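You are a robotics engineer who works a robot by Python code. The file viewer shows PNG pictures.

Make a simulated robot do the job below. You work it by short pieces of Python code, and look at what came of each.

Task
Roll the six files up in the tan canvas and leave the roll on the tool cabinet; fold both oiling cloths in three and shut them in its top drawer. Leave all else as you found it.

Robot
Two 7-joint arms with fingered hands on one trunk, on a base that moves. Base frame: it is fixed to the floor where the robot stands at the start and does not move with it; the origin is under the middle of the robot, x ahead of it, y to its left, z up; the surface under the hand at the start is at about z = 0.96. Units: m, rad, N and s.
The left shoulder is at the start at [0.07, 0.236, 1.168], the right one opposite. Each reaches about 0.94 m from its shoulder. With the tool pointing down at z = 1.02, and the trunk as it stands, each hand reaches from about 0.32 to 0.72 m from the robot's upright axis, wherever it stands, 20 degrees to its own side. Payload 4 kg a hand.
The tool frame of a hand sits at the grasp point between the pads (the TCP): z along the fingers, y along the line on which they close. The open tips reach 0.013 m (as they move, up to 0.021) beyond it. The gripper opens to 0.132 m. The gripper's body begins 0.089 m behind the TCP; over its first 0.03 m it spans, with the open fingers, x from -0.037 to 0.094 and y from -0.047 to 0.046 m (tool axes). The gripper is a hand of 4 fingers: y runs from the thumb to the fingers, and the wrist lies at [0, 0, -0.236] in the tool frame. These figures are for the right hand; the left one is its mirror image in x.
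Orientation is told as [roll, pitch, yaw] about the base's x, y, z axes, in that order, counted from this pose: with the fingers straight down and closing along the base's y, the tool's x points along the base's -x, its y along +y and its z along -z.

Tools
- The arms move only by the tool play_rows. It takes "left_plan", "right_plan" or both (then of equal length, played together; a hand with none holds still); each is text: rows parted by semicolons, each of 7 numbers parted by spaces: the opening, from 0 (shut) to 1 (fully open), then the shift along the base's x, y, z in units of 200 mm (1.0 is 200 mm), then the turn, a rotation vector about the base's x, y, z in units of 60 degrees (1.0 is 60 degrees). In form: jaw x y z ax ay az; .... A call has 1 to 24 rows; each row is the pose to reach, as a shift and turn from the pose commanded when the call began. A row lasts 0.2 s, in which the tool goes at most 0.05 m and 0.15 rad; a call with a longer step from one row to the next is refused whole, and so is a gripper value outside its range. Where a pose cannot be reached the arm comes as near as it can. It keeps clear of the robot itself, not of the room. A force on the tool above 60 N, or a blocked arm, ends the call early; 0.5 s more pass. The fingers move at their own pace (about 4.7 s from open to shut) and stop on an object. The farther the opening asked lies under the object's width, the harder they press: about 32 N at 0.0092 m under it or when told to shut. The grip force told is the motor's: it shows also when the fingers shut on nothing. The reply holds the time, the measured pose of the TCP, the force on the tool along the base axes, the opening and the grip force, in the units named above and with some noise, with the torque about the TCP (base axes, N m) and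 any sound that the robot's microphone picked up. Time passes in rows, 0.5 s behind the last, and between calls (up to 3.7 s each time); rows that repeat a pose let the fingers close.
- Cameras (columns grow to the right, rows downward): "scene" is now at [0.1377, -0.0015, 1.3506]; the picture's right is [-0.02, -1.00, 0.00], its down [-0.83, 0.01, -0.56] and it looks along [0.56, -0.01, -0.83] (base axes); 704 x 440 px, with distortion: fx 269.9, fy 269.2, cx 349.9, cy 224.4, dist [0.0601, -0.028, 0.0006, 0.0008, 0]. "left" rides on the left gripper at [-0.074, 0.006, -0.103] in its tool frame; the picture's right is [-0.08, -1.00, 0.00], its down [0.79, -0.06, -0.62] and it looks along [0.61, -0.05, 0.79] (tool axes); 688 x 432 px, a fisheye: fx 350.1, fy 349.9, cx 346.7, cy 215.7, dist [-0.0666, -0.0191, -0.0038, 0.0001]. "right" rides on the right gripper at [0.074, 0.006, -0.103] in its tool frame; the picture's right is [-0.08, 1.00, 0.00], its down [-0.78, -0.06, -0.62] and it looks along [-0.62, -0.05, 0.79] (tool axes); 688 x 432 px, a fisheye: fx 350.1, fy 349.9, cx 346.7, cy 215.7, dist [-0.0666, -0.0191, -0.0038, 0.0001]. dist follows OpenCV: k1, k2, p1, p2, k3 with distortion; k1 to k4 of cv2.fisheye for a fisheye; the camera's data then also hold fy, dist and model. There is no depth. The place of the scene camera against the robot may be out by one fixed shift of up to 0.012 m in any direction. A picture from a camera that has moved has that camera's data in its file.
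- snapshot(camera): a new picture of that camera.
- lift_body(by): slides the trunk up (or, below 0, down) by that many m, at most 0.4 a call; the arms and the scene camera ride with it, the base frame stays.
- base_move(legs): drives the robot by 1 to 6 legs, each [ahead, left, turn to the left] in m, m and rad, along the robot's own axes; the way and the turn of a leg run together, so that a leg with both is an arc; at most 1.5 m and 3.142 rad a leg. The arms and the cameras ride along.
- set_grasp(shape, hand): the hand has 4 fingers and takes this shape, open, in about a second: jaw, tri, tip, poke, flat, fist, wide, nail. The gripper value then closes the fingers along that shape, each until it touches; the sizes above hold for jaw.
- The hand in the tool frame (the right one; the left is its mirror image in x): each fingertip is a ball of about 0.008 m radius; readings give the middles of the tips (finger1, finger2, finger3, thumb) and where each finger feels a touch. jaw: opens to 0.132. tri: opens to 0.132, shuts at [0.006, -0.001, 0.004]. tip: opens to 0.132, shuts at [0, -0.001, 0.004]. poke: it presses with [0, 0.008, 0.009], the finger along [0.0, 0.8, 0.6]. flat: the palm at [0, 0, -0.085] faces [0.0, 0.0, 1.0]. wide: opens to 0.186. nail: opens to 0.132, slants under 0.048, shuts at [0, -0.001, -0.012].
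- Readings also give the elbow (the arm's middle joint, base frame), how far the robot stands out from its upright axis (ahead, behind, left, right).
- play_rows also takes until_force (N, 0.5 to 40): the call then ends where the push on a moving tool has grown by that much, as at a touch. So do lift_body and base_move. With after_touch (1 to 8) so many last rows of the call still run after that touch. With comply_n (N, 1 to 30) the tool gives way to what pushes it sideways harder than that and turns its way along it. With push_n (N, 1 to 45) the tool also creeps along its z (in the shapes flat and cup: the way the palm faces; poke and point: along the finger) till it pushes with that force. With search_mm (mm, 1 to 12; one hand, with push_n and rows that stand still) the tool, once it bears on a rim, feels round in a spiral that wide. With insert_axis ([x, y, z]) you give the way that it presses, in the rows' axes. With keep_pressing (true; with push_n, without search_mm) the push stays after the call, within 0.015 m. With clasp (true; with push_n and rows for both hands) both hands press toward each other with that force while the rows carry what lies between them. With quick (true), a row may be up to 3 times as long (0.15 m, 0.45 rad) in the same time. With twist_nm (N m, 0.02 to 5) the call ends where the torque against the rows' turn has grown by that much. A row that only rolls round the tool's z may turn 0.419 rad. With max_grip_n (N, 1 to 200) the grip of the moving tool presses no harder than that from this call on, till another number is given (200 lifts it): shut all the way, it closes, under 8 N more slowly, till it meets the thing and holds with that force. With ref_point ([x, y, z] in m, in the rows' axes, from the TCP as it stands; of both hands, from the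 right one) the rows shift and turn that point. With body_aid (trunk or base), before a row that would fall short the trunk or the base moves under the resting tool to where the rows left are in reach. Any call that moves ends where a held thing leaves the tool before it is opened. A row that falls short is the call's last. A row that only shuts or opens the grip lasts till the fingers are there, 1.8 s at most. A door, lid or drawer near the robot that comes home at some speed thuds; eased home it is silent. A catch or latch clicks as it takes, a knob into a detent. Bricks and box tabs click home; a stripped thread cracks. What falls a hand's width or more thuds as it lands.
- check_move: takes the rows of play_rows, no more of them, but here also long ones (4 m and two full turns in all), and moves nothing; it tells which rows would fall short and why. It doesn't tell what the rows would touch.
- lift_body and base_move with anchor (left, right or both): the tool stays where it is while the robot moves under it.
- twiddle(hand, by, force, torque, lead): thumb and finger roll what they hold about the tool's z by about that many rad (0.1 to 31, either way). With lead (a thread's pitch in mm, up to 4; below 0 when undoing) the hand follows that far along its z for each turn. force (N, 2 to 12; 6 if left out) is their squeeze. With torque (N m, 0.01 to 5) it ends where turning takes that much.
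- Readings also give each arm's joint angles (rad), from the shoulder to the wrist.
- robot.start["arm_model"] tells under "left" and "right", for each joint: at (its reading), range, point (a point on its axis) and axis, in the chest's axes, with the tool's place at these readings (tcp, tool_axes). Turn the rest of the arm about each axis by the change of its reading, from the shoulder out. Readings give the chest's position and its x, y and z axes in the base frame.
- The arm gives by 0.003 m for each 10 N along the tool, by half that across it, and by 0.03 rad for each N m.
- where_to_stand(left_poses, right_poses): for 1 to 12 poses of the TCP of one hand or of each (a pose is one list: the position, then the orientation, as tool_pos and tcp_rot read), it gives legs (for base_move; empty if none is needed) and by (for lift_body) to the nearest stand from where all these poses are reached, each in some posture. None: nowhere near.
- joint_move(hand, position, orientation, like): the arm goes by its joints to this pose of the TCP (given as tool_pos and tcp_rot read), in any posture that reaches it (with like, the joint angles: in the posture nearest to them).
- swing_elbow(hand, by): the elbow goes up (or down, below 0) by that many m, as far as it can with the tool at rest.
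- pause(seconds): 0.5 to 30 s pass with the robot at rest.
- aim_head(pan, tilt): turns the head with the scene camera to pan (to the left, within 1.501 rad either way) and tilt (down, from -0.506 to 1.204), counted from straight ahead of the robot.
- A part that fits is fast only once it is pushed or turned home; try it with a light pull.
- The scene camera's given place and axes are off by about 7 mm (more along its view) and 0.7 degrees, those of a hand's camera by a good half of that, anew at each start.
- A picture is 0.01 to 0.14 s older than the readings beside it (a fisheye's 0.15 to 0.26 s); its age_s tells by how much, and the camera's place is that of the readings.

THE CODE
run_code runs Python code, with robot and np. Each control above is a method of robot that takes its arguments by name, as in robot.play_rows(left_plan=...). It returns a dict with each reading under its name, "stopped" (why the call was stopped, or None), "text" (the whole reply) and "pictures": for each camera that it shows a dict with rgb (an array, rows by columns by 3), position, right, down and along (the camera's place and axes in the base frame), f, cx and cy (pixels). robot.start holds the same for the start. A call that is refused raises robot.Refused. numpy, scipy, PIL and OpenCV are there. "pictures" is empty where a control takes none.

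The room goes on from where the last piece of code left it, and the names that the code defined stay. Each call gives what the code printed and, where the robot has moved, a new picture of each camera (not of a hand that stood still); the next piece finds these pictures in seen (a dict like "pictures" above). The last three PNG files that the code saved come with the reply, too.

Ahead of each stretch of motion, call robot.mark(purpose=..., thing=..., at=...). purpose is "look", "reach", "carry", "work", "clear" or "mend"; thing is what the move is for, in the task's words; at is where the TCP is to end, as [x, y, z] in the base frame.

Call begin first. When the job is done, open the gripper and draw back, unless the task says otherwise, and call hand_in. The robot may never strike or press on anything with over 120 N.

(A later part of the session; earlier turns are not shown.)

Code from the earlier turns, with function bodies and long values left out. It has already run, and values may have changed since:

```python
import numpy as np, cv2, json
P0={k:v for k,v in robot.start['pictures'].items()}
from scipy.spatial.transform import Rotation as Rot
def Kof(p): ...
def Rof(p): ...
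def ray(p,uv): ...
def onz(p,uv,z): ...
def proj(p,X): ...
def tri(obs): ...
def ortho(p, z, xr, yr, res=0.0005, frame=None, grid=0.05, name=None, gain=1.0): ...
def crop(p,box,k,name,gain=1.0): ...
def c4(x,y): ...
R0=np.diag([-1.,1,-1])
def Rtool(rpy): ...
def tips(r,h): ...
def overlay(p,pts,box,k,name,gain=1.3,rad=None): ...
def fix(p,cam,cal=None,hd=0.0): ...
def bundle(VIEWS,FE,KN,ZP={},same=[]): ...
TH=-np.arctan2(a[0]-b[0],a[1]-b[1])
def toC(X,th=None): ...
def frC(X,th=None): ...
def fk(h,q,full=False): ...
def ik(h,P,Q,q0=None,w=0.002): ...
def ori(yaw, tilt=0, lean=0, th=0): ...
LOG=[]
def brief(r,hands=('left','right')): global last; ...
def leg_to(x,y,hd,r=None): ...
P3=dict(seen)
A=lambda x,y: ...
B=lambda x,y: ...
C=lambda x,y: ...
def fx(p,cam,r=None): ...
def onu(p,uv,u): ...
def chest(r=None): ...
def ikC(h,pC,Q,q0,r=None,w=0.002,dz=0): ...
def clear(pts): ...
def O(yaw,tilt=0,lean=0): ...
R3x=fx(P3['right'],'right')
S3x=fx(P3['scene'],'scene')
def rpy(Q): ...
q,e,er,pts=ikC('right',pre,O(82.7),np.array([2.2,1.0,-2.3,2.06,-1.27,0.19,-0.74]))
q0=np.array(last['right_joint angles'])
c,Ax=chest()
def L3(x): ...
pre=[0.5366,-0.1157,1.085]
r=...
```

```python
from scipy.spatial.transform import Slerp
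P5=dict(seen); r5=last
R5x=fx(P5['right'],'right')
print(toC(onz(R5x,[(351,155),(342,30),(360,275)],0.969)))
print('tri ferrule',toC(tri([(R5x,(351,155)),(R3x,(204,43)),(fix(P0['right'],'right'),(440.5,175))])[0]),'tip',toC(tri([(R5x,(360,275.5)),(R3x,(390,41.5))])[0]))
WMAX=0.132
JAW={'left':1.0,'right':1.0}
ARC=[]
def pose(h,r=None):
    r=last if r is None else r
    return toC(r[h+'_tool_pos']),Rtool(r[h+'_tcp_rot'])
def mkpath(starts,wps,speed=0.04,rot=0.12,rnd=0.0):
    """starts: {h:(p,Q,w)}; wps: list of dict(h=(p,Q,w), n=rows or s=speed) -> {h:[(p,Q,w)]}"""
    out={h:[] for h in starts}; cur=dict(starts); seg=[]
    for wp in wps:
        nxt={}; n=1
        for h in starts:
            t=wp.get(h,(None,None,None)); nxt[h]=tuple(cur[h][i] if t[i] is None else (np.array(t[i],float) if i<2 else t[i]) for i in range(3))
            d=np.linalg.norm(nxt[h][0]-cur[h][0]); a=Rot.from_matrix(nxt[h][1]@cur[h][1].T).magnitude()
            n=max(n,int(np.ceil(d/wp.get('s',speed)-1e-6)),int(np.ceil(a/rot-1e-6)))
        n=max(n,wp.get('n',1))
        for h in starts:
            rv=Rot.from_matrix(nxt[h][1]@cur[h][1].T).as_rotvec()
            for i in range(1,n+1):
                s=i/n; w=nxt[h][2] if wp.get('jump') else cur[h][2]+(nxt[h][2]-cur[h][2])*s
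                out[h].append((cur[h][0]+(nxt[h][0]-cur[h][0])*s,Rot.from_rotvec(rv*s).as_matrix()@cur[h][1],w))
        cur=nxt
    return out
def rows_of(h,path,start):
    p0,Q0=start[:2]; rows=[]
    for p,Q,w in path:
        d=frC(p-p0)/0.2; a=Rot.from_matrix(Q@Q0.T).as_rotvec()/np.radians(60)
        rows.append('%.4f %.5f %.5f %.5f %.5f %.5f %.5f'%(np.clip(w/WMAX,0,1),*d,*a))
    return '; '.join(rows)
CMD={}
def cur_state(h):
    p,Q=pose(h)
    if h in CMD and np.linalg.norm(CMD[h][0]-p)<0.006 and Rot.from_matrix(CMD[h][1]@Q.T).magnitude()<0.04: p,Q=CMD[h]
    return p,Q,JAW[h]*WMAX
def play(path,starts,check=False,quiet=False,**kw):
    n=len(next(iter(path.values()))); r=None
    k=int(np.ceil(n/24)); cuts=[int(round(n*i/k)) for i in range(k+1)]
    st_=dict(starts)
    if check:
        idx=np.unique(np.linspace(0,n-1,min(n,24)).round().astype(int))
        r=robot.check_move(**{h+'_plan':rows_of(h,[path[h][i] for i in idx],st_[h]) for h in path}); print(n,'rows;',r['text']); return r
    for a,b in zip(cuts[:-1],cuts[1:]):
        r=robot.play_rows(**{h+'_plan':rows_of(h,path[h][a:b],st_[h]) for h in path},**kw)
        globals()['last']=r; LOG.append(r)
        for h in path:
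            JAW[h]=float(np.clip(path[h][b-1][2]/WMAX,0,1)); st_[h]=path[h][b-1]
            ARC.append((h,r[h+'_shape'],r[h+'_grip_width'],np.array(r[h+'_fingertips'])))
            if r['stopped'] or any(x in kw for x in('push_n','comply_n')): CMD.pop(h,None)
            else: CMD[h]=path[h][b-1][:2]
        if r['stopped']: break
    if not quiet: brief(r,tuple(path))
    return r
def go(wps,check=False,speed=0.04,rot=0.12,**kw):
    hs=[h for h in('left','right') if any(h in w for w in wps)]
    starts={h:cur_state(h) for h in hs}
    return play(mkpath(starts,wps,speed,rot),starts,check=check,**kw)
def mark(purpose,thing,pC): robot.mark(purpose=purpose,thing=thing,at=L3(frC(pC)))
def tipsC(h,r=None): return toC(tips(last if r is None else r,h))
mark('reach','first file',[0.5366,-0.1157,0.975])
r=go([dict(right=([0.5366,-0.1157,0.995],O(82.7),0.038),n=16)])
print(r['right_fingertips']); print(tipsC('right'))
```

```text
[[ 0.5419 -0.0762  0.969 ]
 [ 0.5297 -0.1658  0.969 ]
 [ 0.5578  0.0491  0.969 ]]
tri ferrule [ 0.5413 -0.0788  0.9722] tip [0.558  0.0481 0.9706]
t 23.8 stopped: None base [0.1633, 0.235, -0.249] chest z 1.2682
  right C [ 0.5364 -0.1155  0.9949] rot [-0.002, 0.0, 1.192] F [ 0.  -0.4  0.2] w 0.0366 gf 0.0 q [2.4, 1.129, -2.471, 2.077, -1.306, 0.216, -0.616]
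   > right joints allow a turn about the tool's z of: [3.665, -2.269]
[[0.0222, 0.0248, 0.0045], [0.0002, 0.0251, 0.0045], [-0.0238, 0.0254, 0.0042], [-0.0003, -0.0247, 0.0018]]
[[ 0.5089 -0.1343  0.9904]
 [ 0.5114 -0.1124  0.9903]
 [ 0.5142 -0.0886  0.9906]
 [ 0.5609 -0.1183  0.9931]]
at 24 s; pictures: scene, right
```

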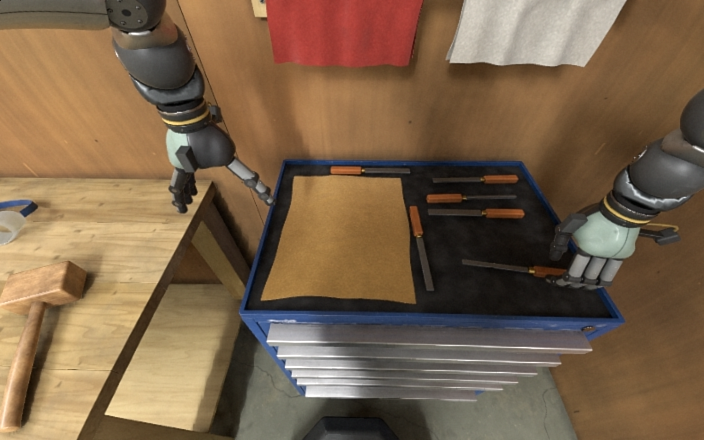

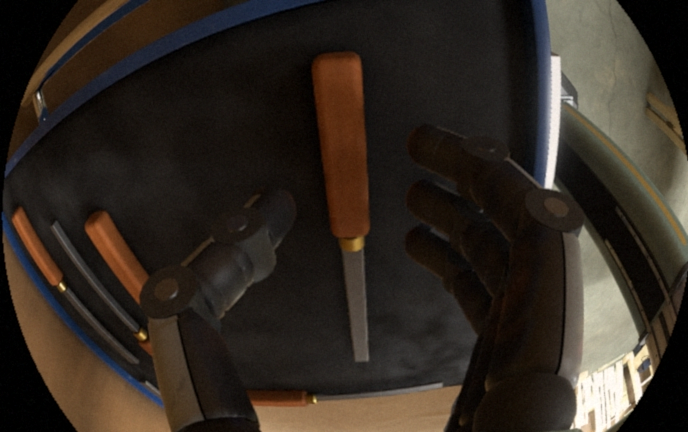

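```python
P6=dict(seen); R6x=fx(P6['right'],'right')
print('ferrule',tri([(R5x,(351,155)),(R6x,(351.5,244.5))]), toC(tri([(R5x,(351,155)),(R6x,(351.5,244.5))])[0]),'tip',toC(tri([(R5x,(360,275.5)),(R6x,(361.5,361))])[0]))
r=go([dict(right=([0.5366,-0.1157,0.980],None,None),n=2),dict(right=([0.5366,-0.1157,0.966],None,None),n=7)],until_force=2.0)
print(tipsC('right'))
```

```text
ferrule (array([ 0.5062, -0.2087,  0.9701]), [0.0003, 0.0003]) [ 0.5421 -0.0769  0.9701] tip [0.5585 0.0511 0.9678]
t 25.9 stopped: stopped in row 7 (right hand): the force on the tool changed by as much as was asked; the commanded pose now lies on the row's line, as far along as the tool got base [0.1633, 0.235, -0.249] chest z 1.2688
  right C [ 0.5366 -0.1158  0.9732] rot [-0.002, 0.0, 1.192] F [ 0.1 -0.3  0.8] w 0.0375 gf 0.0 q [2.285, 1.157, -2.396, 2.063, -1.307, 0.157, -0.628]
   > right joints allow a turn about the tool's z of: [3.665, -2.269]
   > stopped in row 7 (right hand): the force on the tool changed by as much as was asked; the commanded pose now lies on the row's line, as far along as the tool got
[[ 0.507  -0.1344  0.9674]
 [ 0.5098 -0.1125  0.9684]
 [ 0.513  -0.0904  0.9681]
 [ 0.5635 -0.119   0.9698]]
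at 26 s; pictures: scene, right
```

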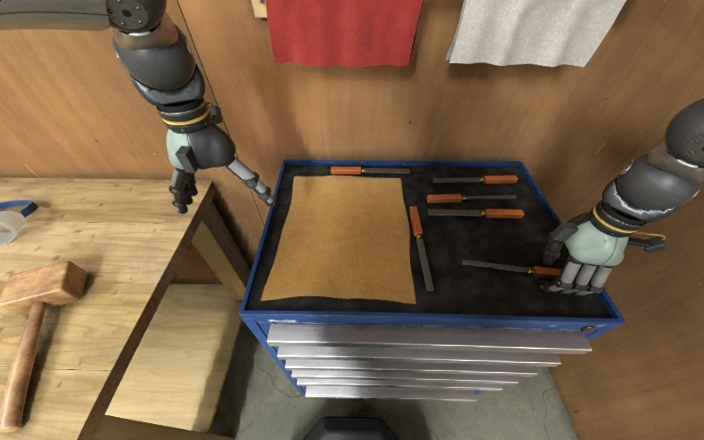

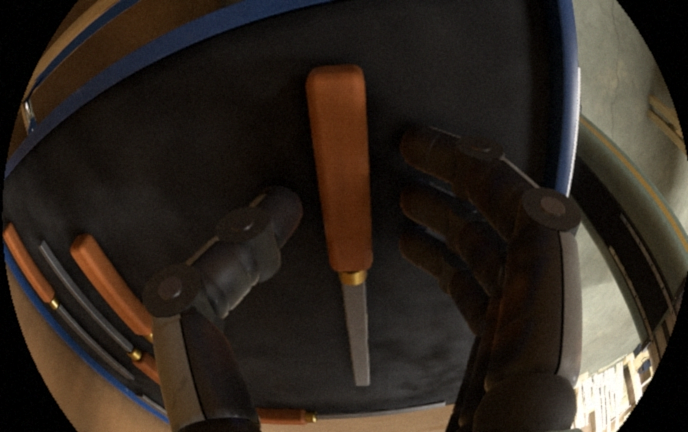

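```python
r=go([dict(right=([0.5366,-0.1157,0.9748],None,0.0),n=4,jump=True)],max_grip_n=20)
print(r['right_fingertips'])
if 0.010<r['right_grip_width']<0.025:
    mark('carry','first file',[0.578,0.234,0.977])
    r=go([dict(right=([0.537,-0.113,0.995],None,None),n=2),dict(right=([0.541,-0.085,1.018],O(84),None)),dict(right=([0.574,0.20,1.018],O(90),None)),dict(right=([0.578,0.228,1.005],None,None)),dict(right=([0.578,0.234,0.987],None,None),n=2)])
```

```text
t 28.1 stopped: None base [0.1633, 0.235, -0.249] chest z 1.2688
  right C [ 0.5356 -0.116   0.974 ] rot [-0.002, 0.0, 1.192] F [ 0.1 -0.1  0.1] w 0.0136 gf 20.3 q [2.286, 1.161, -2.395, 2.066, -1.309, 0.157, -0.627]
   > right_touch: [[0.0231, 0.0093, 0.0049], [-0.0012, 0.0091, 0.0049], [-0.0231, 0.0089, 0.0045], [-0.0002, -0.0091, 0.0031]]
   > right joints allow a turn about the tool's z of: [3.665, -2.269]
[[0.023, 0.0148, 0.0054], [-0.0003, 0.0148, 0.0048], [-0.0225, 0.014, 0.0055], [-0.0001, -0.0148, 0.0032]]
t 32.1 stopped: None base [0.1633, 0.235, -0.249] chest z 1.2686
  right C [0.5773 0.2332 0.987 ] rot [0.0, 0.003, 1.32] F [ 0.2 -0.5 -0.2] w 0.0139 gf 19.8 q [2.016, 0.246, -2.023, 1.866, -1.129, 0.314, 0.023]
   > right_touch: [[0.0228, 0.0086, 0.0053], [-0.0006, 0.0085, 0.0053], [-0.0218, 0.0077, 0.0049], [-0.0006, -0.0091, 0.0034]]
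   > right joints allow a turn about the tool's z of: [2.967, -3.142]
at 32 s; pictures: scene, right
```

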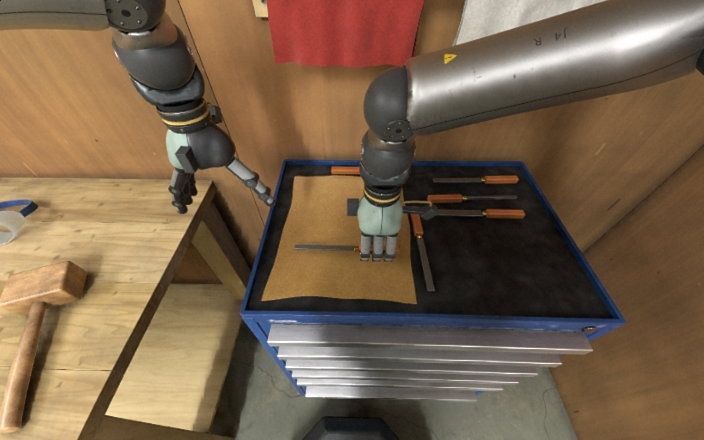

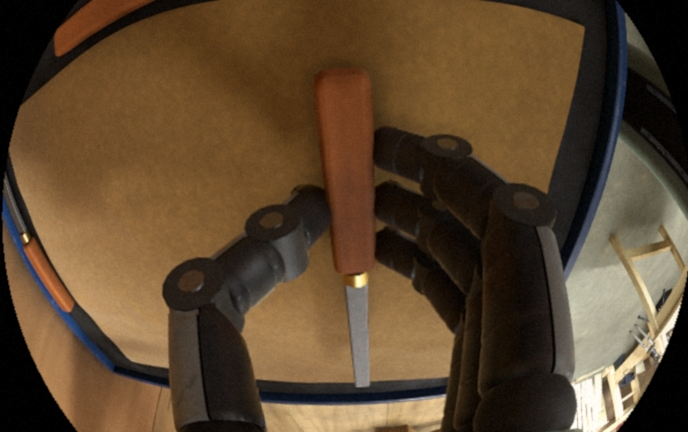

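```python
P7=dict(seen); r7=last
def intool(p,r,h,uv,x):
    Q=Rtool(r[h+'_tcp_rot']); o=Q.T@(p['position']-np.array(r[h+'_tool_pos'])); d=ray(p,uv)@Q
    return o+d*((x-o[0])/d[:,0])[:,None]
R7x=fx(P7['right'],'right')
print('finger1 joints',intool(R7x,r7,'right',[(447,143),(524,201)],0.032)); print('thumb joints',intool(R7x,r7,'right',[(272,219),(193,280)],0.010))
r=go([dict(right=([0.578,0.234,0.972],None,None),n=6)],until_force=2.0)
```

```text
finger1 joints [[ 0.032   0.0314 -0.01  ]
 [ 0.032   0.044  -0.0408]]
thumb joints [[ 0.01   -0.0251 -0.014 ]
 [ 0.01   -0.0457 -0.0408]]
t 34.2 stopped: stopped in row 6 (right hand): the force on the tool changed by as much as was asked; the commanded pose now lies on the row's line, as far along as the tool got base [0.1633, 0.235, -0.249] chest z 1.2686
  right C [0.5776 0.2331 0.9726] rot [0.0, 0.003, 1.32] F [ 0.5 -0.3  1.1] w 0.0139 gf 20.0 q [1.988, 0.243, -2.035, 1.861, -1.117, 0.286, 0.021]
   > right_touch: [[0.0228, 0.0089, 0.0041], [-0.0001, 0.0085, 0.005], [-0.0228, 0.0077, 0.0047], [-0.0005, -0.0084, 0.0032]]
   > right joints allow a turn about the tool's z of: [2.967, -3.142]
   > stopped in row 6 (right hand): the force on the tool changed by as much as was asked; the commanded pose now lies on the row's line, as far along as the tool got
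at 34 s; pictures: scene, right
```

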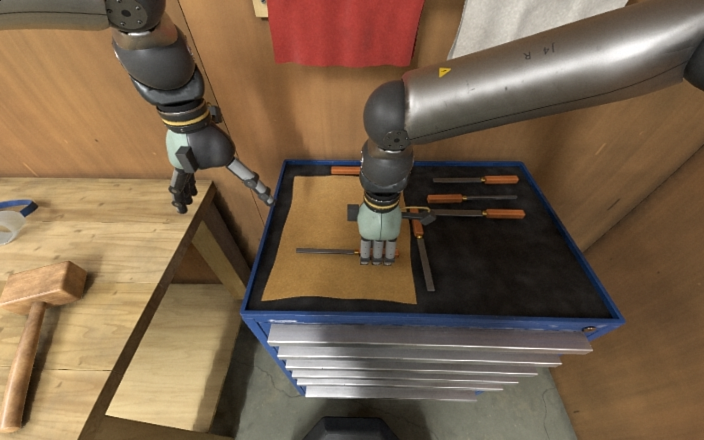

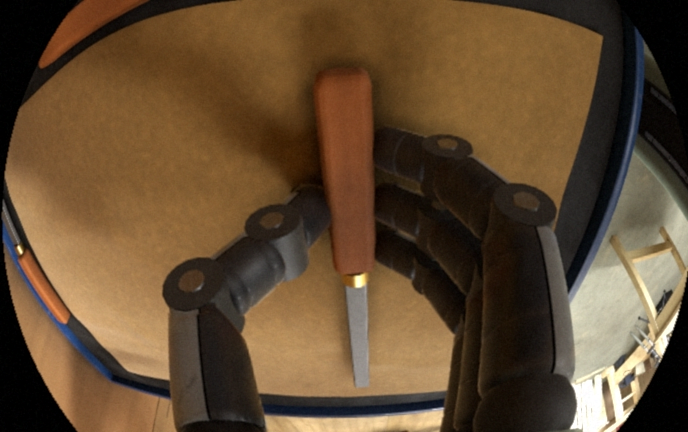

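```python
mark('clear','first file',[0.585,0.22,1.01])
r=go([dict(right=([0.578,0.234,0.975],None,0.026),n=2,jump=True),dict(right=([0.579,0.232,1.003],None,0.032),n=2)],quiet=True)
mark('reach','second file',[0.695,-0.072,0.975])
r=go([dict(right=([0.592,0.20,1.02],None,0.034)),dict(right=([0.685,-0.05,1.02],O(89.4),0.034)),dict(right=([0.695,-0.072,1.005],None,None)),dict(right=([0.695,-0.072,0.99],None,None),n=2)])
P8=robot.snapshot(camera='right')['pictures']; R8x=fx(P8['right'],'right')
ortho(R8x,0.969,(0.62,0.88),(-0.18,0.12),res=0.0003,frame=(0,0,TH),name='a.png',gain=1.5,grid=0.02);
```

```text
t 38.7 stopped: None base [0.1633, 0.235, -0.249] chest z 1.2681
  right C [ 0.6945 -0.0708  0.9898] rot [-0.005, 0.0, 1.313] F [ 0.1 -0.6  0. ] w 0.0338 gf 0.0 q [2.066, 0.7, -2.311, 1.494, -1.189, 0.396, -0.829]
   > right joints allow a turn about the tool's z of: [3.84, -2.269]
at 39 s; pictures: scene, right, a.png
```

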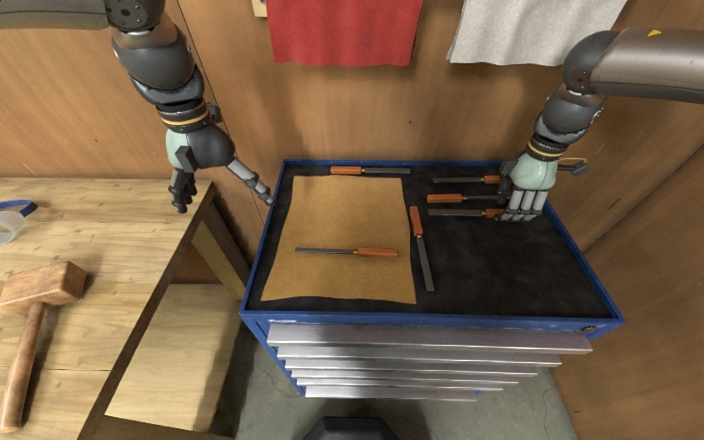

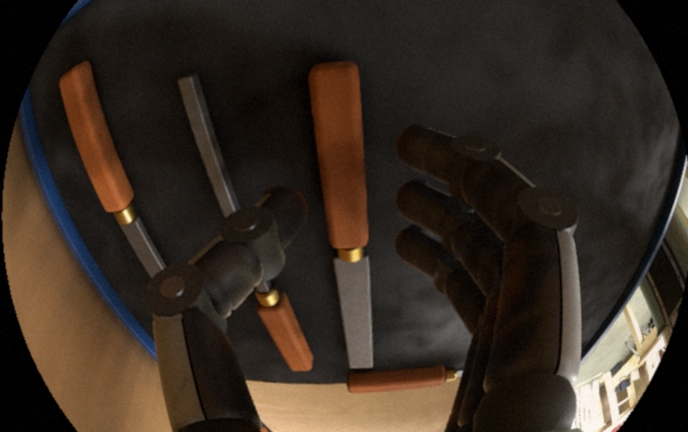

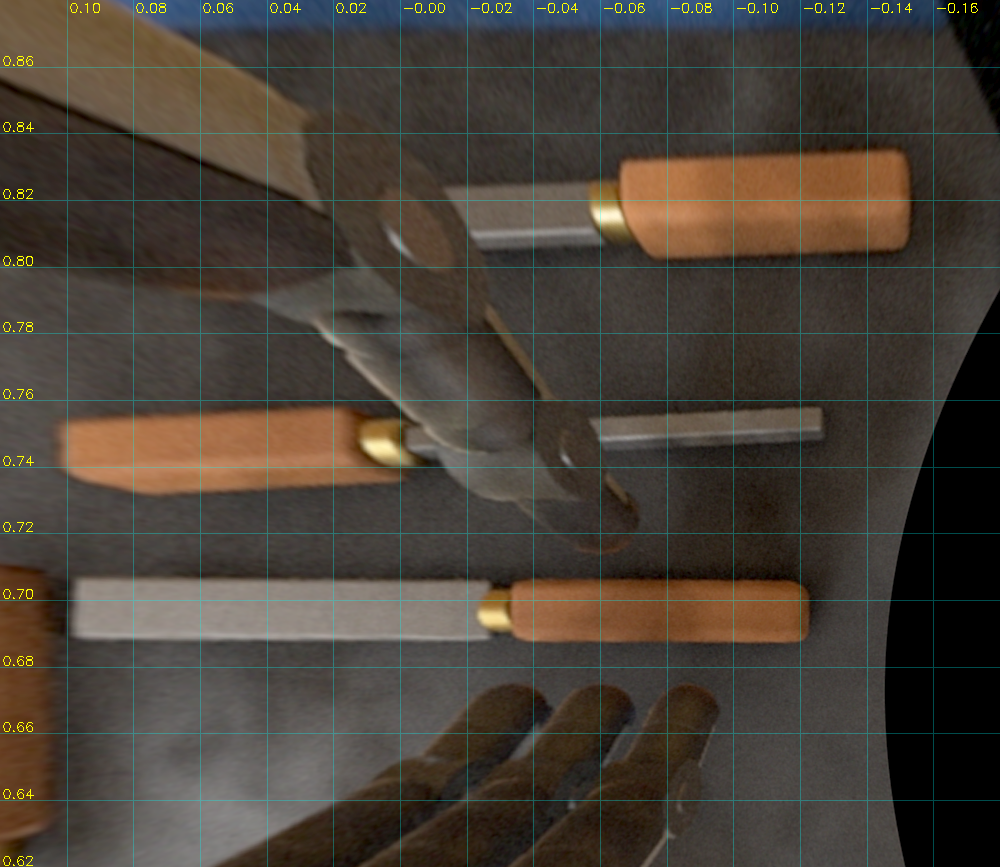

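```python
r=go([dict(right=([0.6965,-0.069,0.9755],O(89.7),0.030),n=2),dict(right=(None,None,0.0),n=3,jump=True)],max_grip_n=20)
if 0.010<r['right_grip_width']<0.025:
    mark('carry','second file',[0.617,0.233,0.98])
    r=go([dict(right=([0.695,-0.068,0.998],None,None),n=2),dict(right=([0.685,-0.045,1.02],None,None)),dict(right=([0.622,0.20,1.02],O(90),None)),dict(right=([0.617,0.228,1.005],None,None)),dict(right=([0.617,0.233,0.983],None,None),n=3)])
    P9=robot.snapshot(camera='right')['pictures']; R9x=fx(P9['right'],'right')
    ortho(R9x,0.969,(0.52,0.70),(0.14,0.46),res=0.0003,frame=(0,0,TH),name='a.png',gain=1.5,grid=0.02);
```

```text
t 41.2 stopped: None base [0.1633, 0.235, -0.249] chest z 1.2681
  right C [ 0.6967 -0.0679  0.9754] rot [-0.004, 0.0, 1.322] F [ 0.2 -0.4  0.2] w 0.0152 gf 19.5 q [2.035, 0.691, -2.309, 1.484, -1.168, 0.384, -0.831]
   > left_mean force: [0.26, 0.18, 0.15]
   > right_mean force: [0.21, -0.33, 0.2]
   > right_touch: [[0.0228, 0.011, 0.0051], [-0.0004, 0.0098, 0.0051], [-0.0227, 0.0096, 0.0049], [0.0005, -0.0078, 0.0028]]
   > right joints allow a turn about the tool's z of: [3.84, -2.269]
t 45.1 stopped: None base [0.1633, 0.235, -0.249] chest z 1.269
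  right C [0.617  0.2332 0.983 ] rot [-0.004, -0.002, 1.322] F [ 0.2 -0.4 -0.3] w 0.0149 gf 20.2 q [1.932, 0.241, -1.97, 1.703, -1.215, 0.3, -0.122]
   > right_touch: [[0.0228, 0.0091, 0.0049], [0.0, 0.0098, 0.0051], [-0.023, 0.01, 0.0054], [-0.0005, -0.009, 0.0029]]
   > right joints allow a turn about the tool's z of: [3.142, -3.142]
at 45 s; pictures: scene, right, a.png
```

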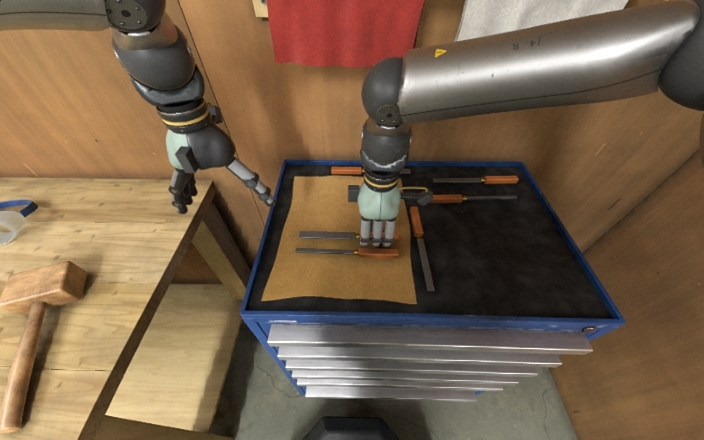

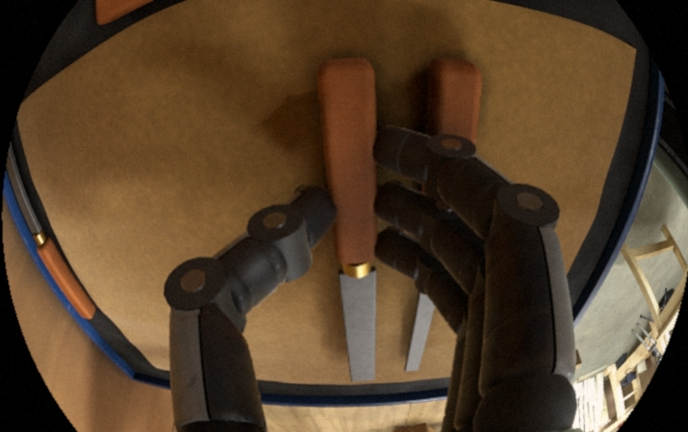

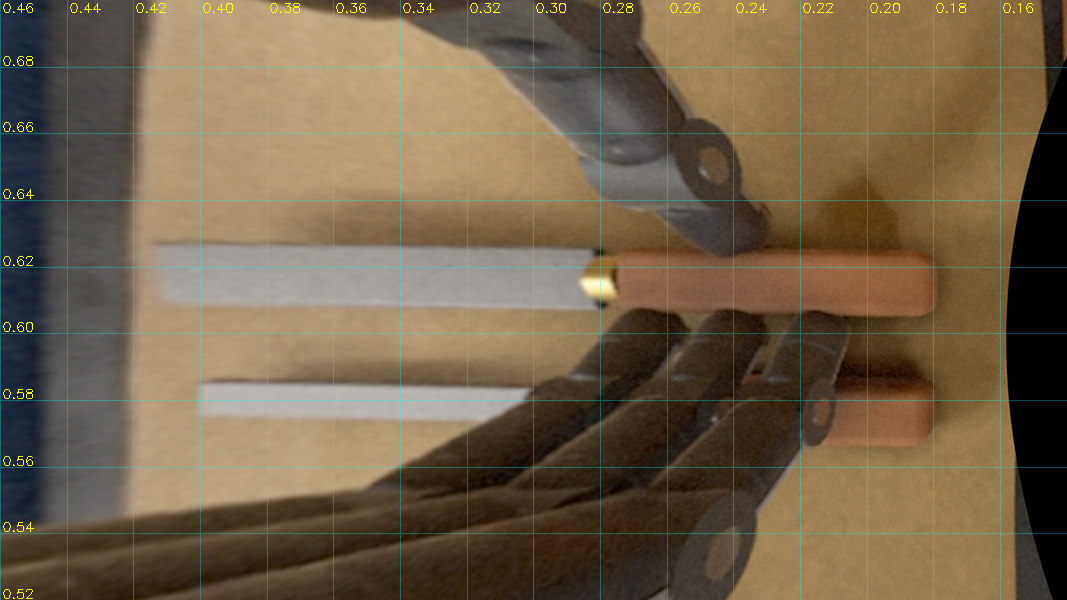

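```python
r=go([dict(right=([0.617,0.233,0.9795],None,None),n=1),dict(right=([0.617,0.233,0.980],None,0.024),n=2,jump=True)],quiet=True)
mark('clear','second file',[0.62,0.23,1.005])
r=go([dict(right=([0.618,0.232,1.005],None,0.030),n=2)],quiet=True)
mark('reach','third file',[0.746,0.042,0.977])
r=go([dict(right=([0.632,0.21,1.015],O(90,1),0.034)),dict(right=([0.732,0.06,1.012],O(91.5,7),0.034)),dict(right=([0.746,0.042,1.0],O(92,7),None)),dict(right=([0.746,0.042,0.99],None,None),n=1)])
P10=robot.snapshot(camera='right')['pictures']; R10x=fx(P10['right'],'right')
ortho(R10x,0.969,(0.60,0.90),(-0.06,0.36),res=0.0004,frame=(0,0,TH),name='a.png',gain=1.5,grid=0.02);
def arm_pts(h,r=None):
    r=last if r is None else r
    c,Ax=chest(r); return toC(fk(h,r[h+'_joint angles'],True)[2]@Ax.T+c)
print(arm_pts('right')[3:6],clear(arm_pts('right')))
```

```text
t 49.5 stopped: None base [0.1633, 0.235, -0.249] chest z 1.2692
  right C [0.7456 0.042  0.9901] rot [-0.124, 0.007, 1.358] F [ 0.3 -0.3  0.2] w 0.0344 gf 0.1 q [1.981, 0.499, -2.19, 1.445, -1.122, 0.304, -0.67]
   > right joints allow a turn about the tool's z of: [3.84, -2.443]
[[ 0.4698 -0.1079  1.3792]
 [ 0.6843  0.0566  1.2991]
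 [ 0.7126  0.0426  1.2272]] 0.018480466149242515
at 49 s; pictures: scene, right, a.png
```

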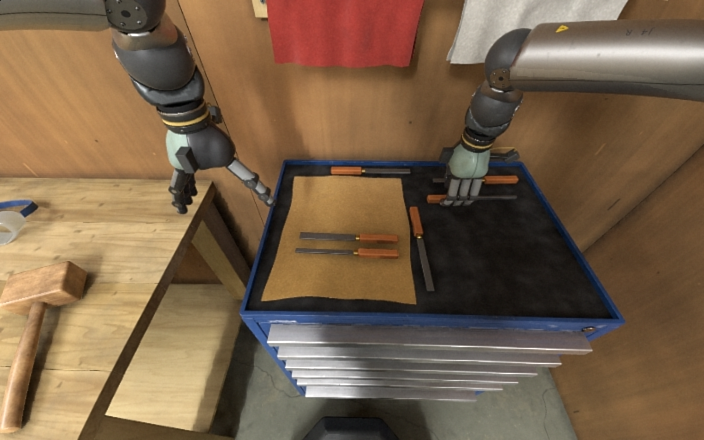

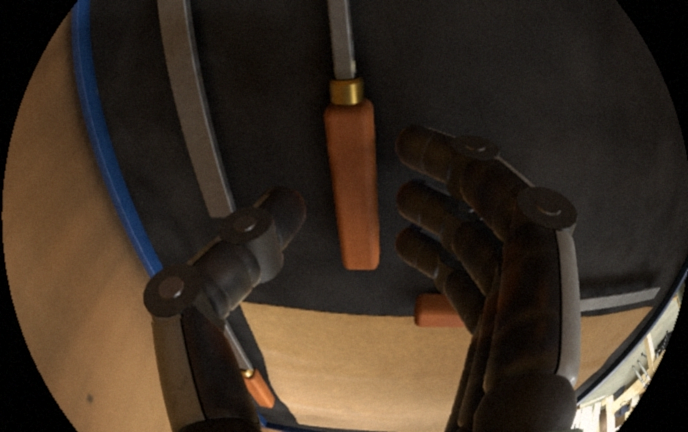

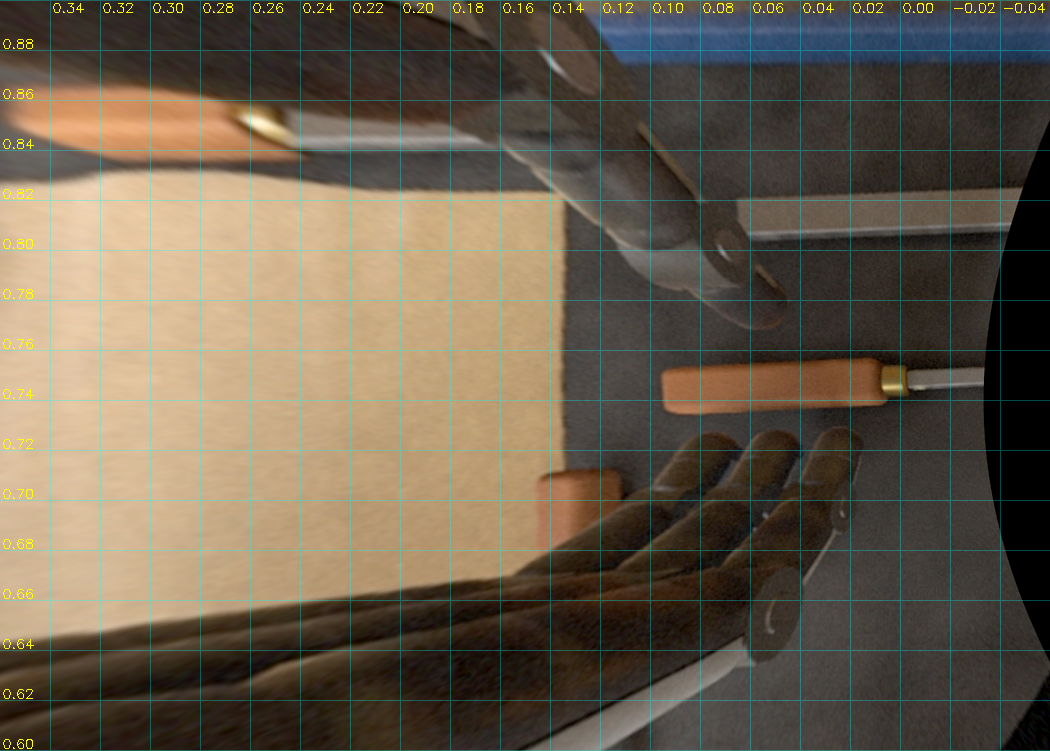

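```python
r=go([dict(right=([0.7458,0.042,0.9772],O(92.3,7),0.030),n=2),dict(right=(None,None,0.0),n=3,jump=True)],max_grip_n=20)
if 0.010<r['right_grip_width']<0.025:
    mark('carry','third file',[0.596,0.36,0.984])
    r=go([dict(right=([0.742,0.043,0.998],None,None),n=2,left=(None,O(8),0.12)),dict(right=([0.725,0.07,1.02],None,None),left=(None,O(14),0.112)),
          dict(right=([0.606,0.32,1.025],O(90,2),None),left=([0.605,0.53,1.085],O(70),0.07)),dict(right=([0.597,0.354,1.012],None,None),left=(None,O(77),0.06)),dict(right=([0.5965,0.360,0.992],None,None),left=(None,O(90),0.034),n=3)])
    P11=robot.snapshot(camera='right')['pictures']; R11x=fx(P11['right'],'right')
    ortho(R11x,0.971,(0.52,0.70),(0.22,0.48),res=0.0003,frame=(0,0,TH),name='a.png',gain=1.5,grid=0.02);
```

```text
t 52.4 stopped: None base [0.1633, 0.235, -0.249] chest z 1.2692
  right C [0.7461 0.043  0.9772] rot [-0.12, 0.005, 1.367] F [ 0.5 -0.4  0.4] w 0.0133 gf 19.8 q [1.957, 0.496, -2.194, 1.438, -1.107, 0.29, -0.677]
   > left_mean force: [0.2, -0.17, 0.27]
   > right_mean force: [0.31, -0.32, 0.3]
   > right_touch: [[0.0226, 0.007, 0.0059], [0.0003, 0.0065, 0.0057], [-0.023, 0.0068, 0.0066], [0.0003, -0.0115, 0.0051]]
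   > right joints allow a turn about the tool's z of: [3.84, -2.443]
t 57.0 stopped: None base [0.1633, 0.235, -0.249] chest z 1.2687
  left C [0.6036 0.5302 1.0854] rot [0.005, 0.002, 1.316] F [ 0.2 -0.3  0.4] w 0.0341 gf 0.1 q [2.306, 0.737, -2.176, 1.908, -1.33, 0.469, -0.513]
  right C [0.5966 0.3612 0.9919] rot [-0.037, -0.002, 1.321] F [ 0.2 -0.1 -0.3] w 0.0133 gf 20.0 q [1.941, -0.086, -1.927, 1.51, -1.204, 0.353, 0.031]
   > right_touch: [[0.0225, 0.0069, 0.0054], [0.0, 0.0072, 0.0055], [-0.0232, 0.0073, 0.006], [-0.0003, -0.0103, 0.0041]]
   > left joints allow a turn about the tool's z of: [2.443, -3.491]
   > right joints allow a turn about the tool's z of: [2.967, -3.142]
at 57 s; pictures: scene, right, left, a.png
```

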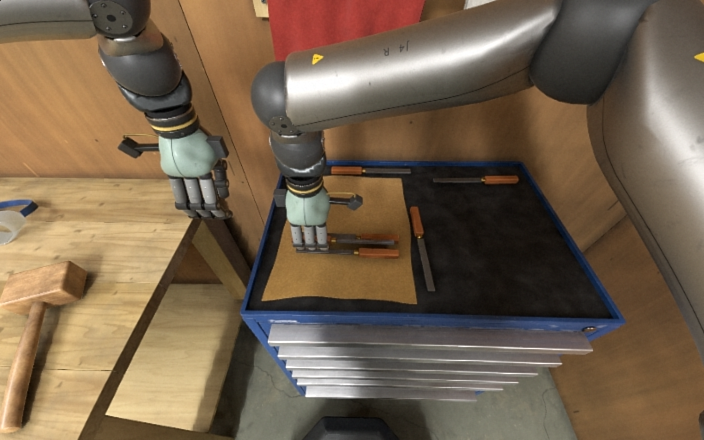

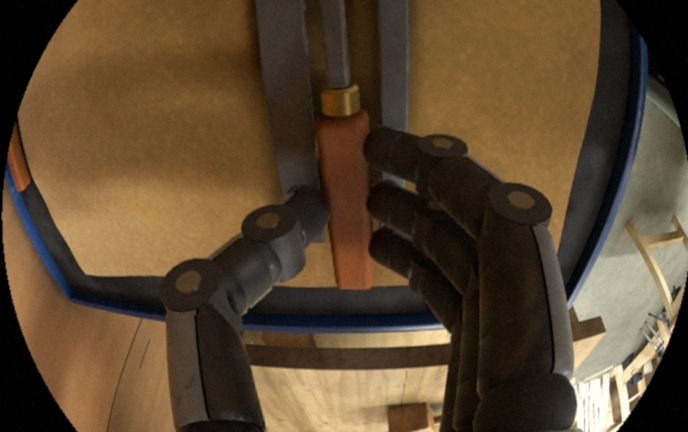

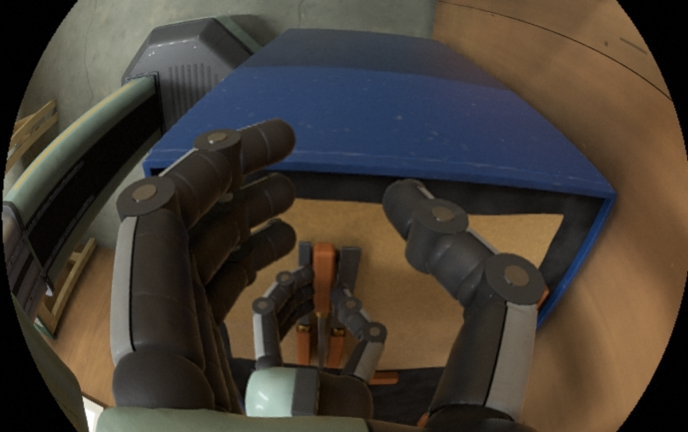

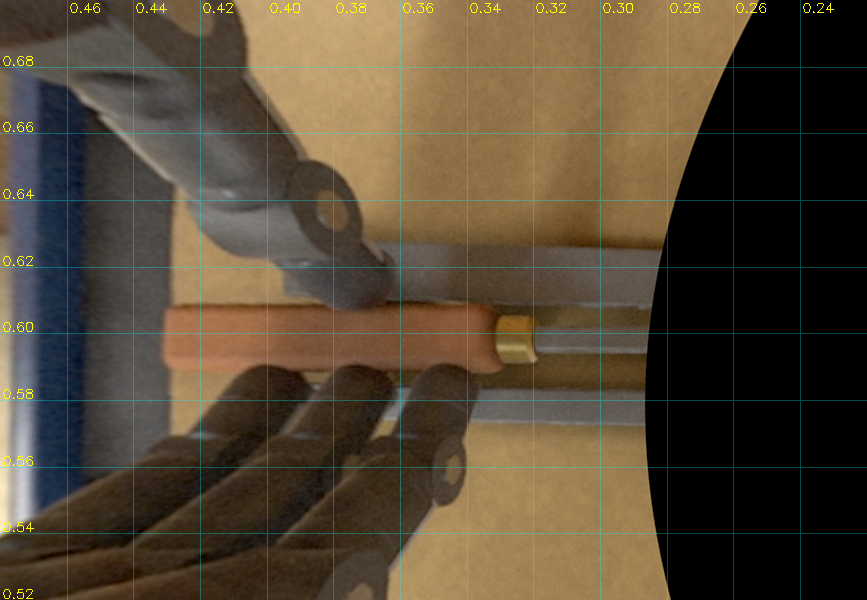

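```python
r=go([dict(right=([0.5945,0.360,0.980],None,None),n=5)],until_force=1.5)
z=pose('right')[0][2]+0.001
r=go([dict(right=([0.5945,0.360,z],None,0.024),n=2,jump=True)],quiet=True)
mark('clear','third file',[0.596,0.355,1.01])
r=go([dict(right=([0.596,0.358,1.012],None,0.030),n=2)],quiet=True)
mark('reach','fourth file',[0.818,-0.10,0.978])
r=go([dict(right=([0.606,0.33,1.025],O(90,3),0.034)),dict(right=([0.74,-0.03,1.015],O(91,15),0.034)),dict(right=([0.80,-0.095,1.0],O(91.2,17),None)),dict(right=([0.813,-0.10,0.993],None,None),n=1)])
P12=robot.snapshot(camera='right')['pictures']; R12x=fx(P12['right'],'right')
ortho(R12x,0.969,(0.74,0.92),(-0.18,0.36),res=0.0004,frame=(0,0,TH),name='a.png',gain=1.5,grid=0.02);
print(arm_pts('right')[3:6],clear(arm_pts('right')),tipsC('right'))
```

```text
t 58.4 stopped: None base [0.1633, 0.235, -0.249] chest z 1.2687
  right C [0.594  0.3608 0.98  ] rot [-0.035, 0.0, 1.321] F [ 0.4 -0.5  0.4] w 0.0133 gf 19.7 q [1.922, -0.086, -1.934, 1.52, -1.194, 0.328, 0.04]
   > right_touch: [[0.0244, 0.0085, 0.0071], [0.0007, 0.0073, 0.0065], [-0.0227, 0.007, 0.0069], [0.0002, -0.0106, 0.0041]]
   > right joints allow a turn about the tool's z of: [2.967, -3.142]
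t 64.2 stopped: None base [0.1633, 0.235, -0.249] chest z 1.2685
  right C [ 0.8126 -0.1006  0.9931] rot [-0.295, 0.009, 1.344] F [ 0.1 -0.5  0.4] w 0.0325 gf 0.0 q [1.923, 0.691, -2.183, 1.225, -1.033, 0.225, -1.011]
   > right joints allow a turn about the tool's z of: [4.363, -2.094]
[[ 0.4444 -0.1661  1.3496]
 [ 0.7082 -0.0856  1.2918]
 [ 0.74   -0.1003  1.2215]] 8.520147561669189e-06 [[ 0.791  -0.1244  0.9808]
 [ 0.7899 -0.1007  0.9802]
 [ 0.7898 -0.0778  0.9794]
 [ 0.8399 -0.1     0.9968]]
at 64 s; pictures: scene, right, a.png
```

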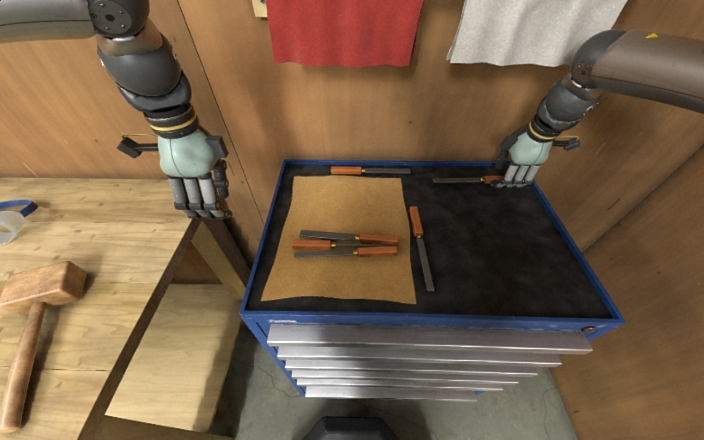

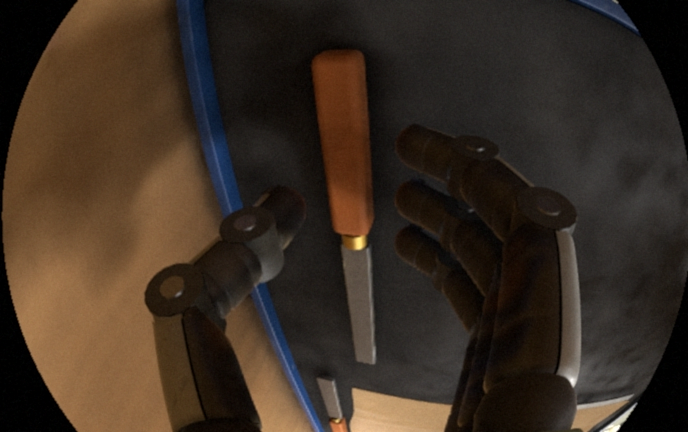

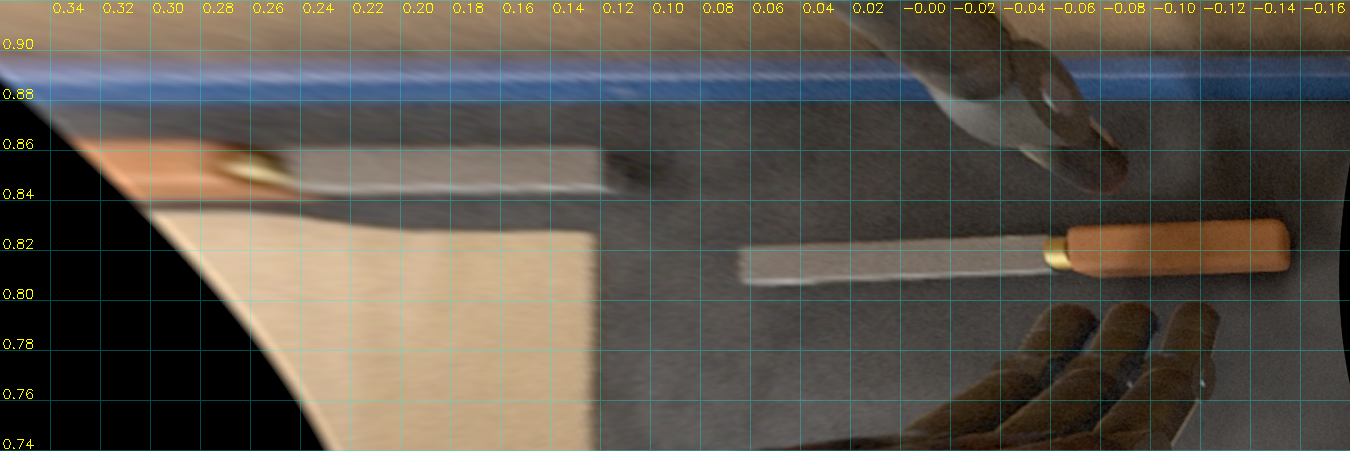

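```python
S12x=fx(seen['scene'],'scene')
ortho(S12x,0.970,(0.44,0.76),(0.08,0.48),res=0.0004,frame=(0,0,TH),name='a.png',gain=1.3,grid=0.02)
r=go([dict(right=([0.819,-0.10,0.9782],O(91.5,13.5),0.030),n=3),dict(right=([0.819,-0.10,0.9768],None,0.0),n=3,jump=True)],max_grip_n=20)
print(tipsC('right'),clear(arm_pts('right')))
```

```text
t 67.2 stopped: None base [0.1633, 0.235, -0.249] chest z 1.2685
  right C [ 0.8195 -0.1     0.9795] rot [-0.241, 0.005, 1.346] F [-0.  -0.3  5.7] w 0.0115 gf 20.2 q [1.876, 0.614, -2.201, 1.089, -1.051, 0.309, -1.054]
   > right_touch: [[0.0228, 0.002, 0.0057], [-0.0012, 0.0041, 0.0072], [-0.0233, 0.0033, 0.0061], [0.0026, -0.0114, 0.0108]]
   > right joints allow a turn about the tool's z of: [4.363, -2.094]
[[ 0.8148 -0.1235  0.9734]
 [ 0.8126 -0.1008  0.9739]
 [ 0.8096 -0.0772  0.9729]
 [ 0.8316 -0.0997  0.9805]] -0.004420725198177225
at 67 s; pictures: scene, right, a.png
```

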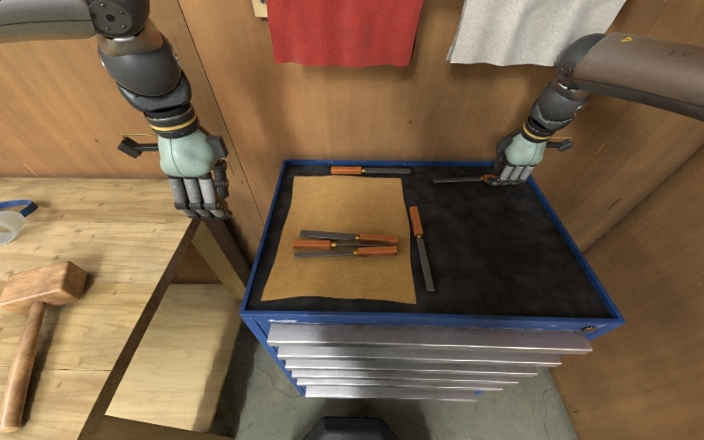

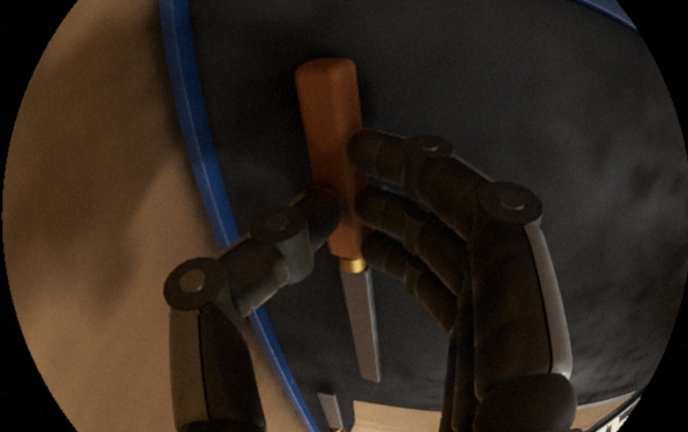

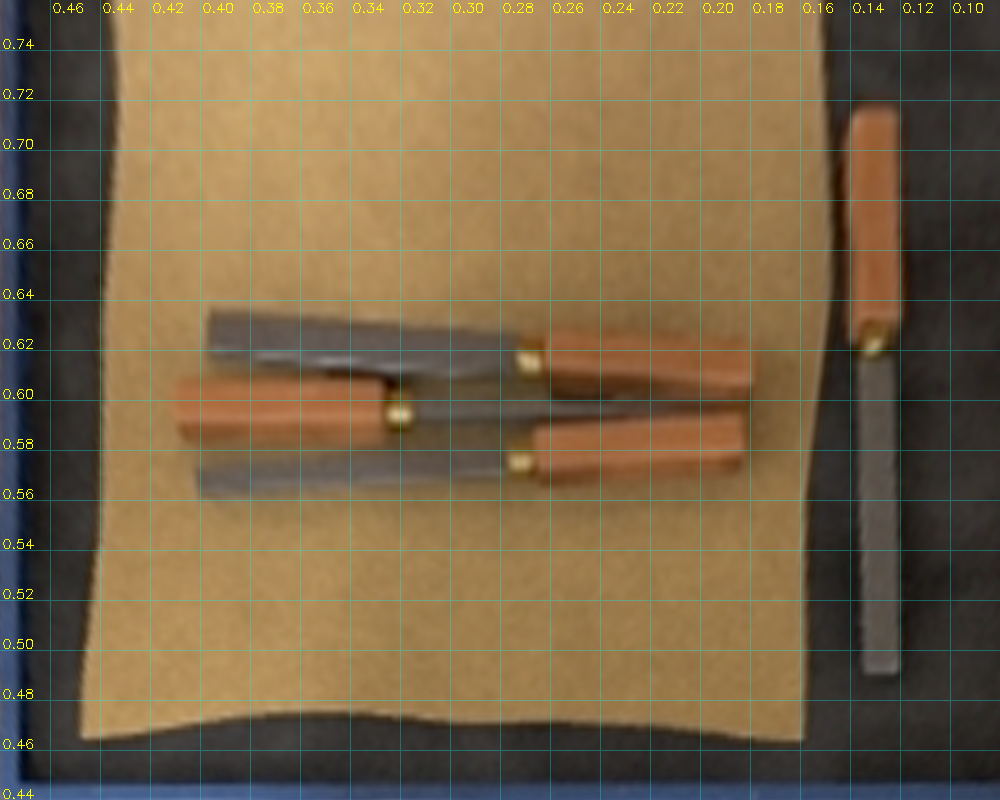

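```python
mark('mend','fourth file',[0.826,-0.10,0.975])
r=go([dict(right=([0.820,-0.10,0.9815],None,0.032),n=1,jump=True),dict(right=([0.823,-0.10,0.9815],None,0.034),n=3,jump=True)])
P13=robot.snapshot(camera='right')['pictures']; R13x=fx(P13['right'],'right')
ortho(R13x,0.969,(0.76,0.90),(-0.18,0.12),res=0.0003,frame=(0,0,TH),name='a.png',gain=1.5,grid=0.02);
print(tipsC('right'))
```

```text
t 70.0 stopped: None base [0.1633, 0.235, -0.249] chest z 1.2685
  right C [ 0.8226 -0.0987  0.9811] rot [-0.235, 0.005, 1.346] F [ 0.1 -0.3  0.2] w 0.0347 gf 0.1 q [1.874, 0.6, -2.203, 1.068, -1.058, 0.321, -1.059]
   > right joints allow a turn about the tool's z of: [4.363, -2.094]
[[ 0.8    -0.1221  0.971 ]
 [ 0.7992 -0.099   0.9709]
 [ 0.7993 -0.0766  0.9703]
 [ 0.8483 -0.0978  0.9844]]
at 70 s; pictures: scene, right, a.png
```

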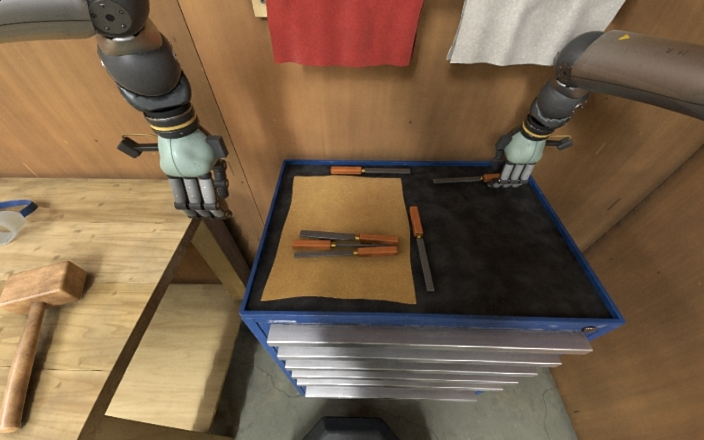

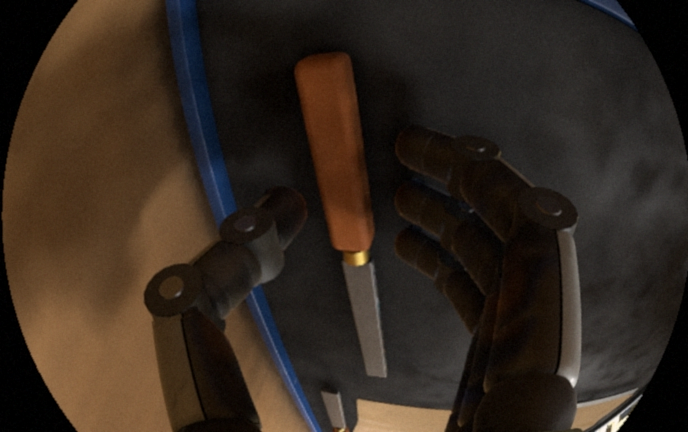

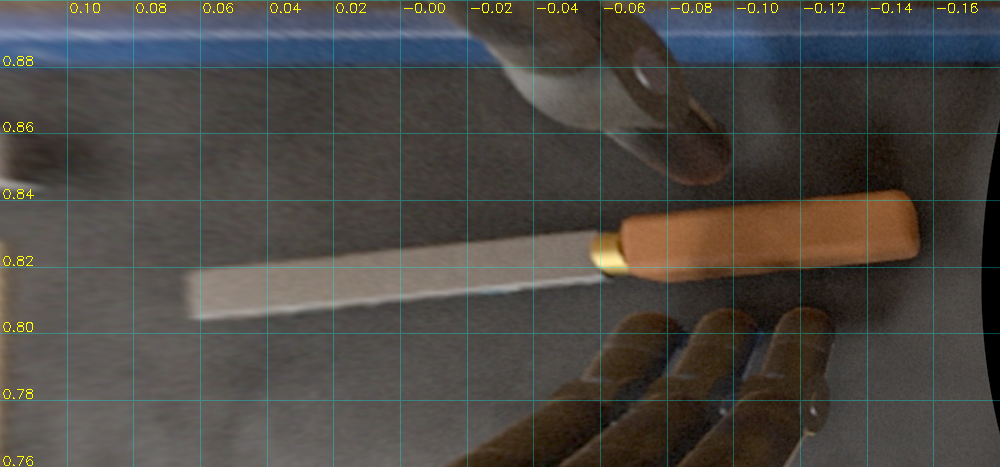

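```python
r=go([dict(right=([0.8265,-0.10,0.9795],O(95,9),0.028),n=2),dict(right=([0.8265,-0.10,0.968],None,None),n=6)],until_force=1.5)
print(tipsC('right'),clear(arm_pts('right')))
p,Q=pose('right')
if r['stopped']:
    r=go([dict(right=([0.8265,-0.10,p[2]-0.0002],None,0.0),n=3,jump=True)],max_grip_n=18)
    print(tipsC('right'))
```

```text
t 72.0 stopped: stopped in row 7 (right hand): the force on the tool changed by as much as was asked; the commanded pose now lies on the row's line, as far along as the tool got base [0.1633, 0.235, -0.249] chest z 1.2686
  right C [ 0.8262 -0.099   0.9748] rot [-0.155, 0.014, 1.408] F [0.2 0.1 1.6] w 0.027 gf 0.1 q [1.817, 0.49, -2.215, 0.855, -1.14, 0.443, -1.22]
   > right_touch: [-, -, [-0.0266, 0.0213, 0.0147], -]
   > right joints allow a turn about the tool's z of: [4.538, -1.92]
   > stopped in row 7 (right hand): the force on the tool changed by as much as was asked; the commanded pose now lies on the row's line, as far along as the tool got
[[ 0.8081 -0.1234  0.9658]
 [ 0.8057 -0.1005  0.9662]
 [ 0.8044 -0.0785  0.9659]
 [ 0.85   -0.0972  0.974 ]] -0.035190210920504186
t 73.8 stopped: None base [0.1633, 0.235, -0.249] chest z 1.2686
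  right C [ 0.8271 -0.1004  0.9743] rot [-0.155, 0.016, 1.408] F [ 0.5 -0.2  0.4] w 0.0149 gf 17.7 q [1.815, 0.489, -2.218, 0.85, -1.138, 0.443, -1.223]
   > right_touch: [[0.0227, 0.0079, 0.0071], [0.0003, 0.0084, 0.0043], [-0.0233, 0.0083, 0.0048], [-0.0002, -0.0103, 0.0014]]
   > right joints allow a turn about the tool's z of: [4.538, -1.92]
[[ 0.816  -0.1245  0.9664]
 [ 0.812  -0.1015  0.967 ]
 [ 0.8116 -0.0788  0.9666]
 [ 0.843  -0.0985  0.9741]]
at 74 s; pictures: scene, right
```

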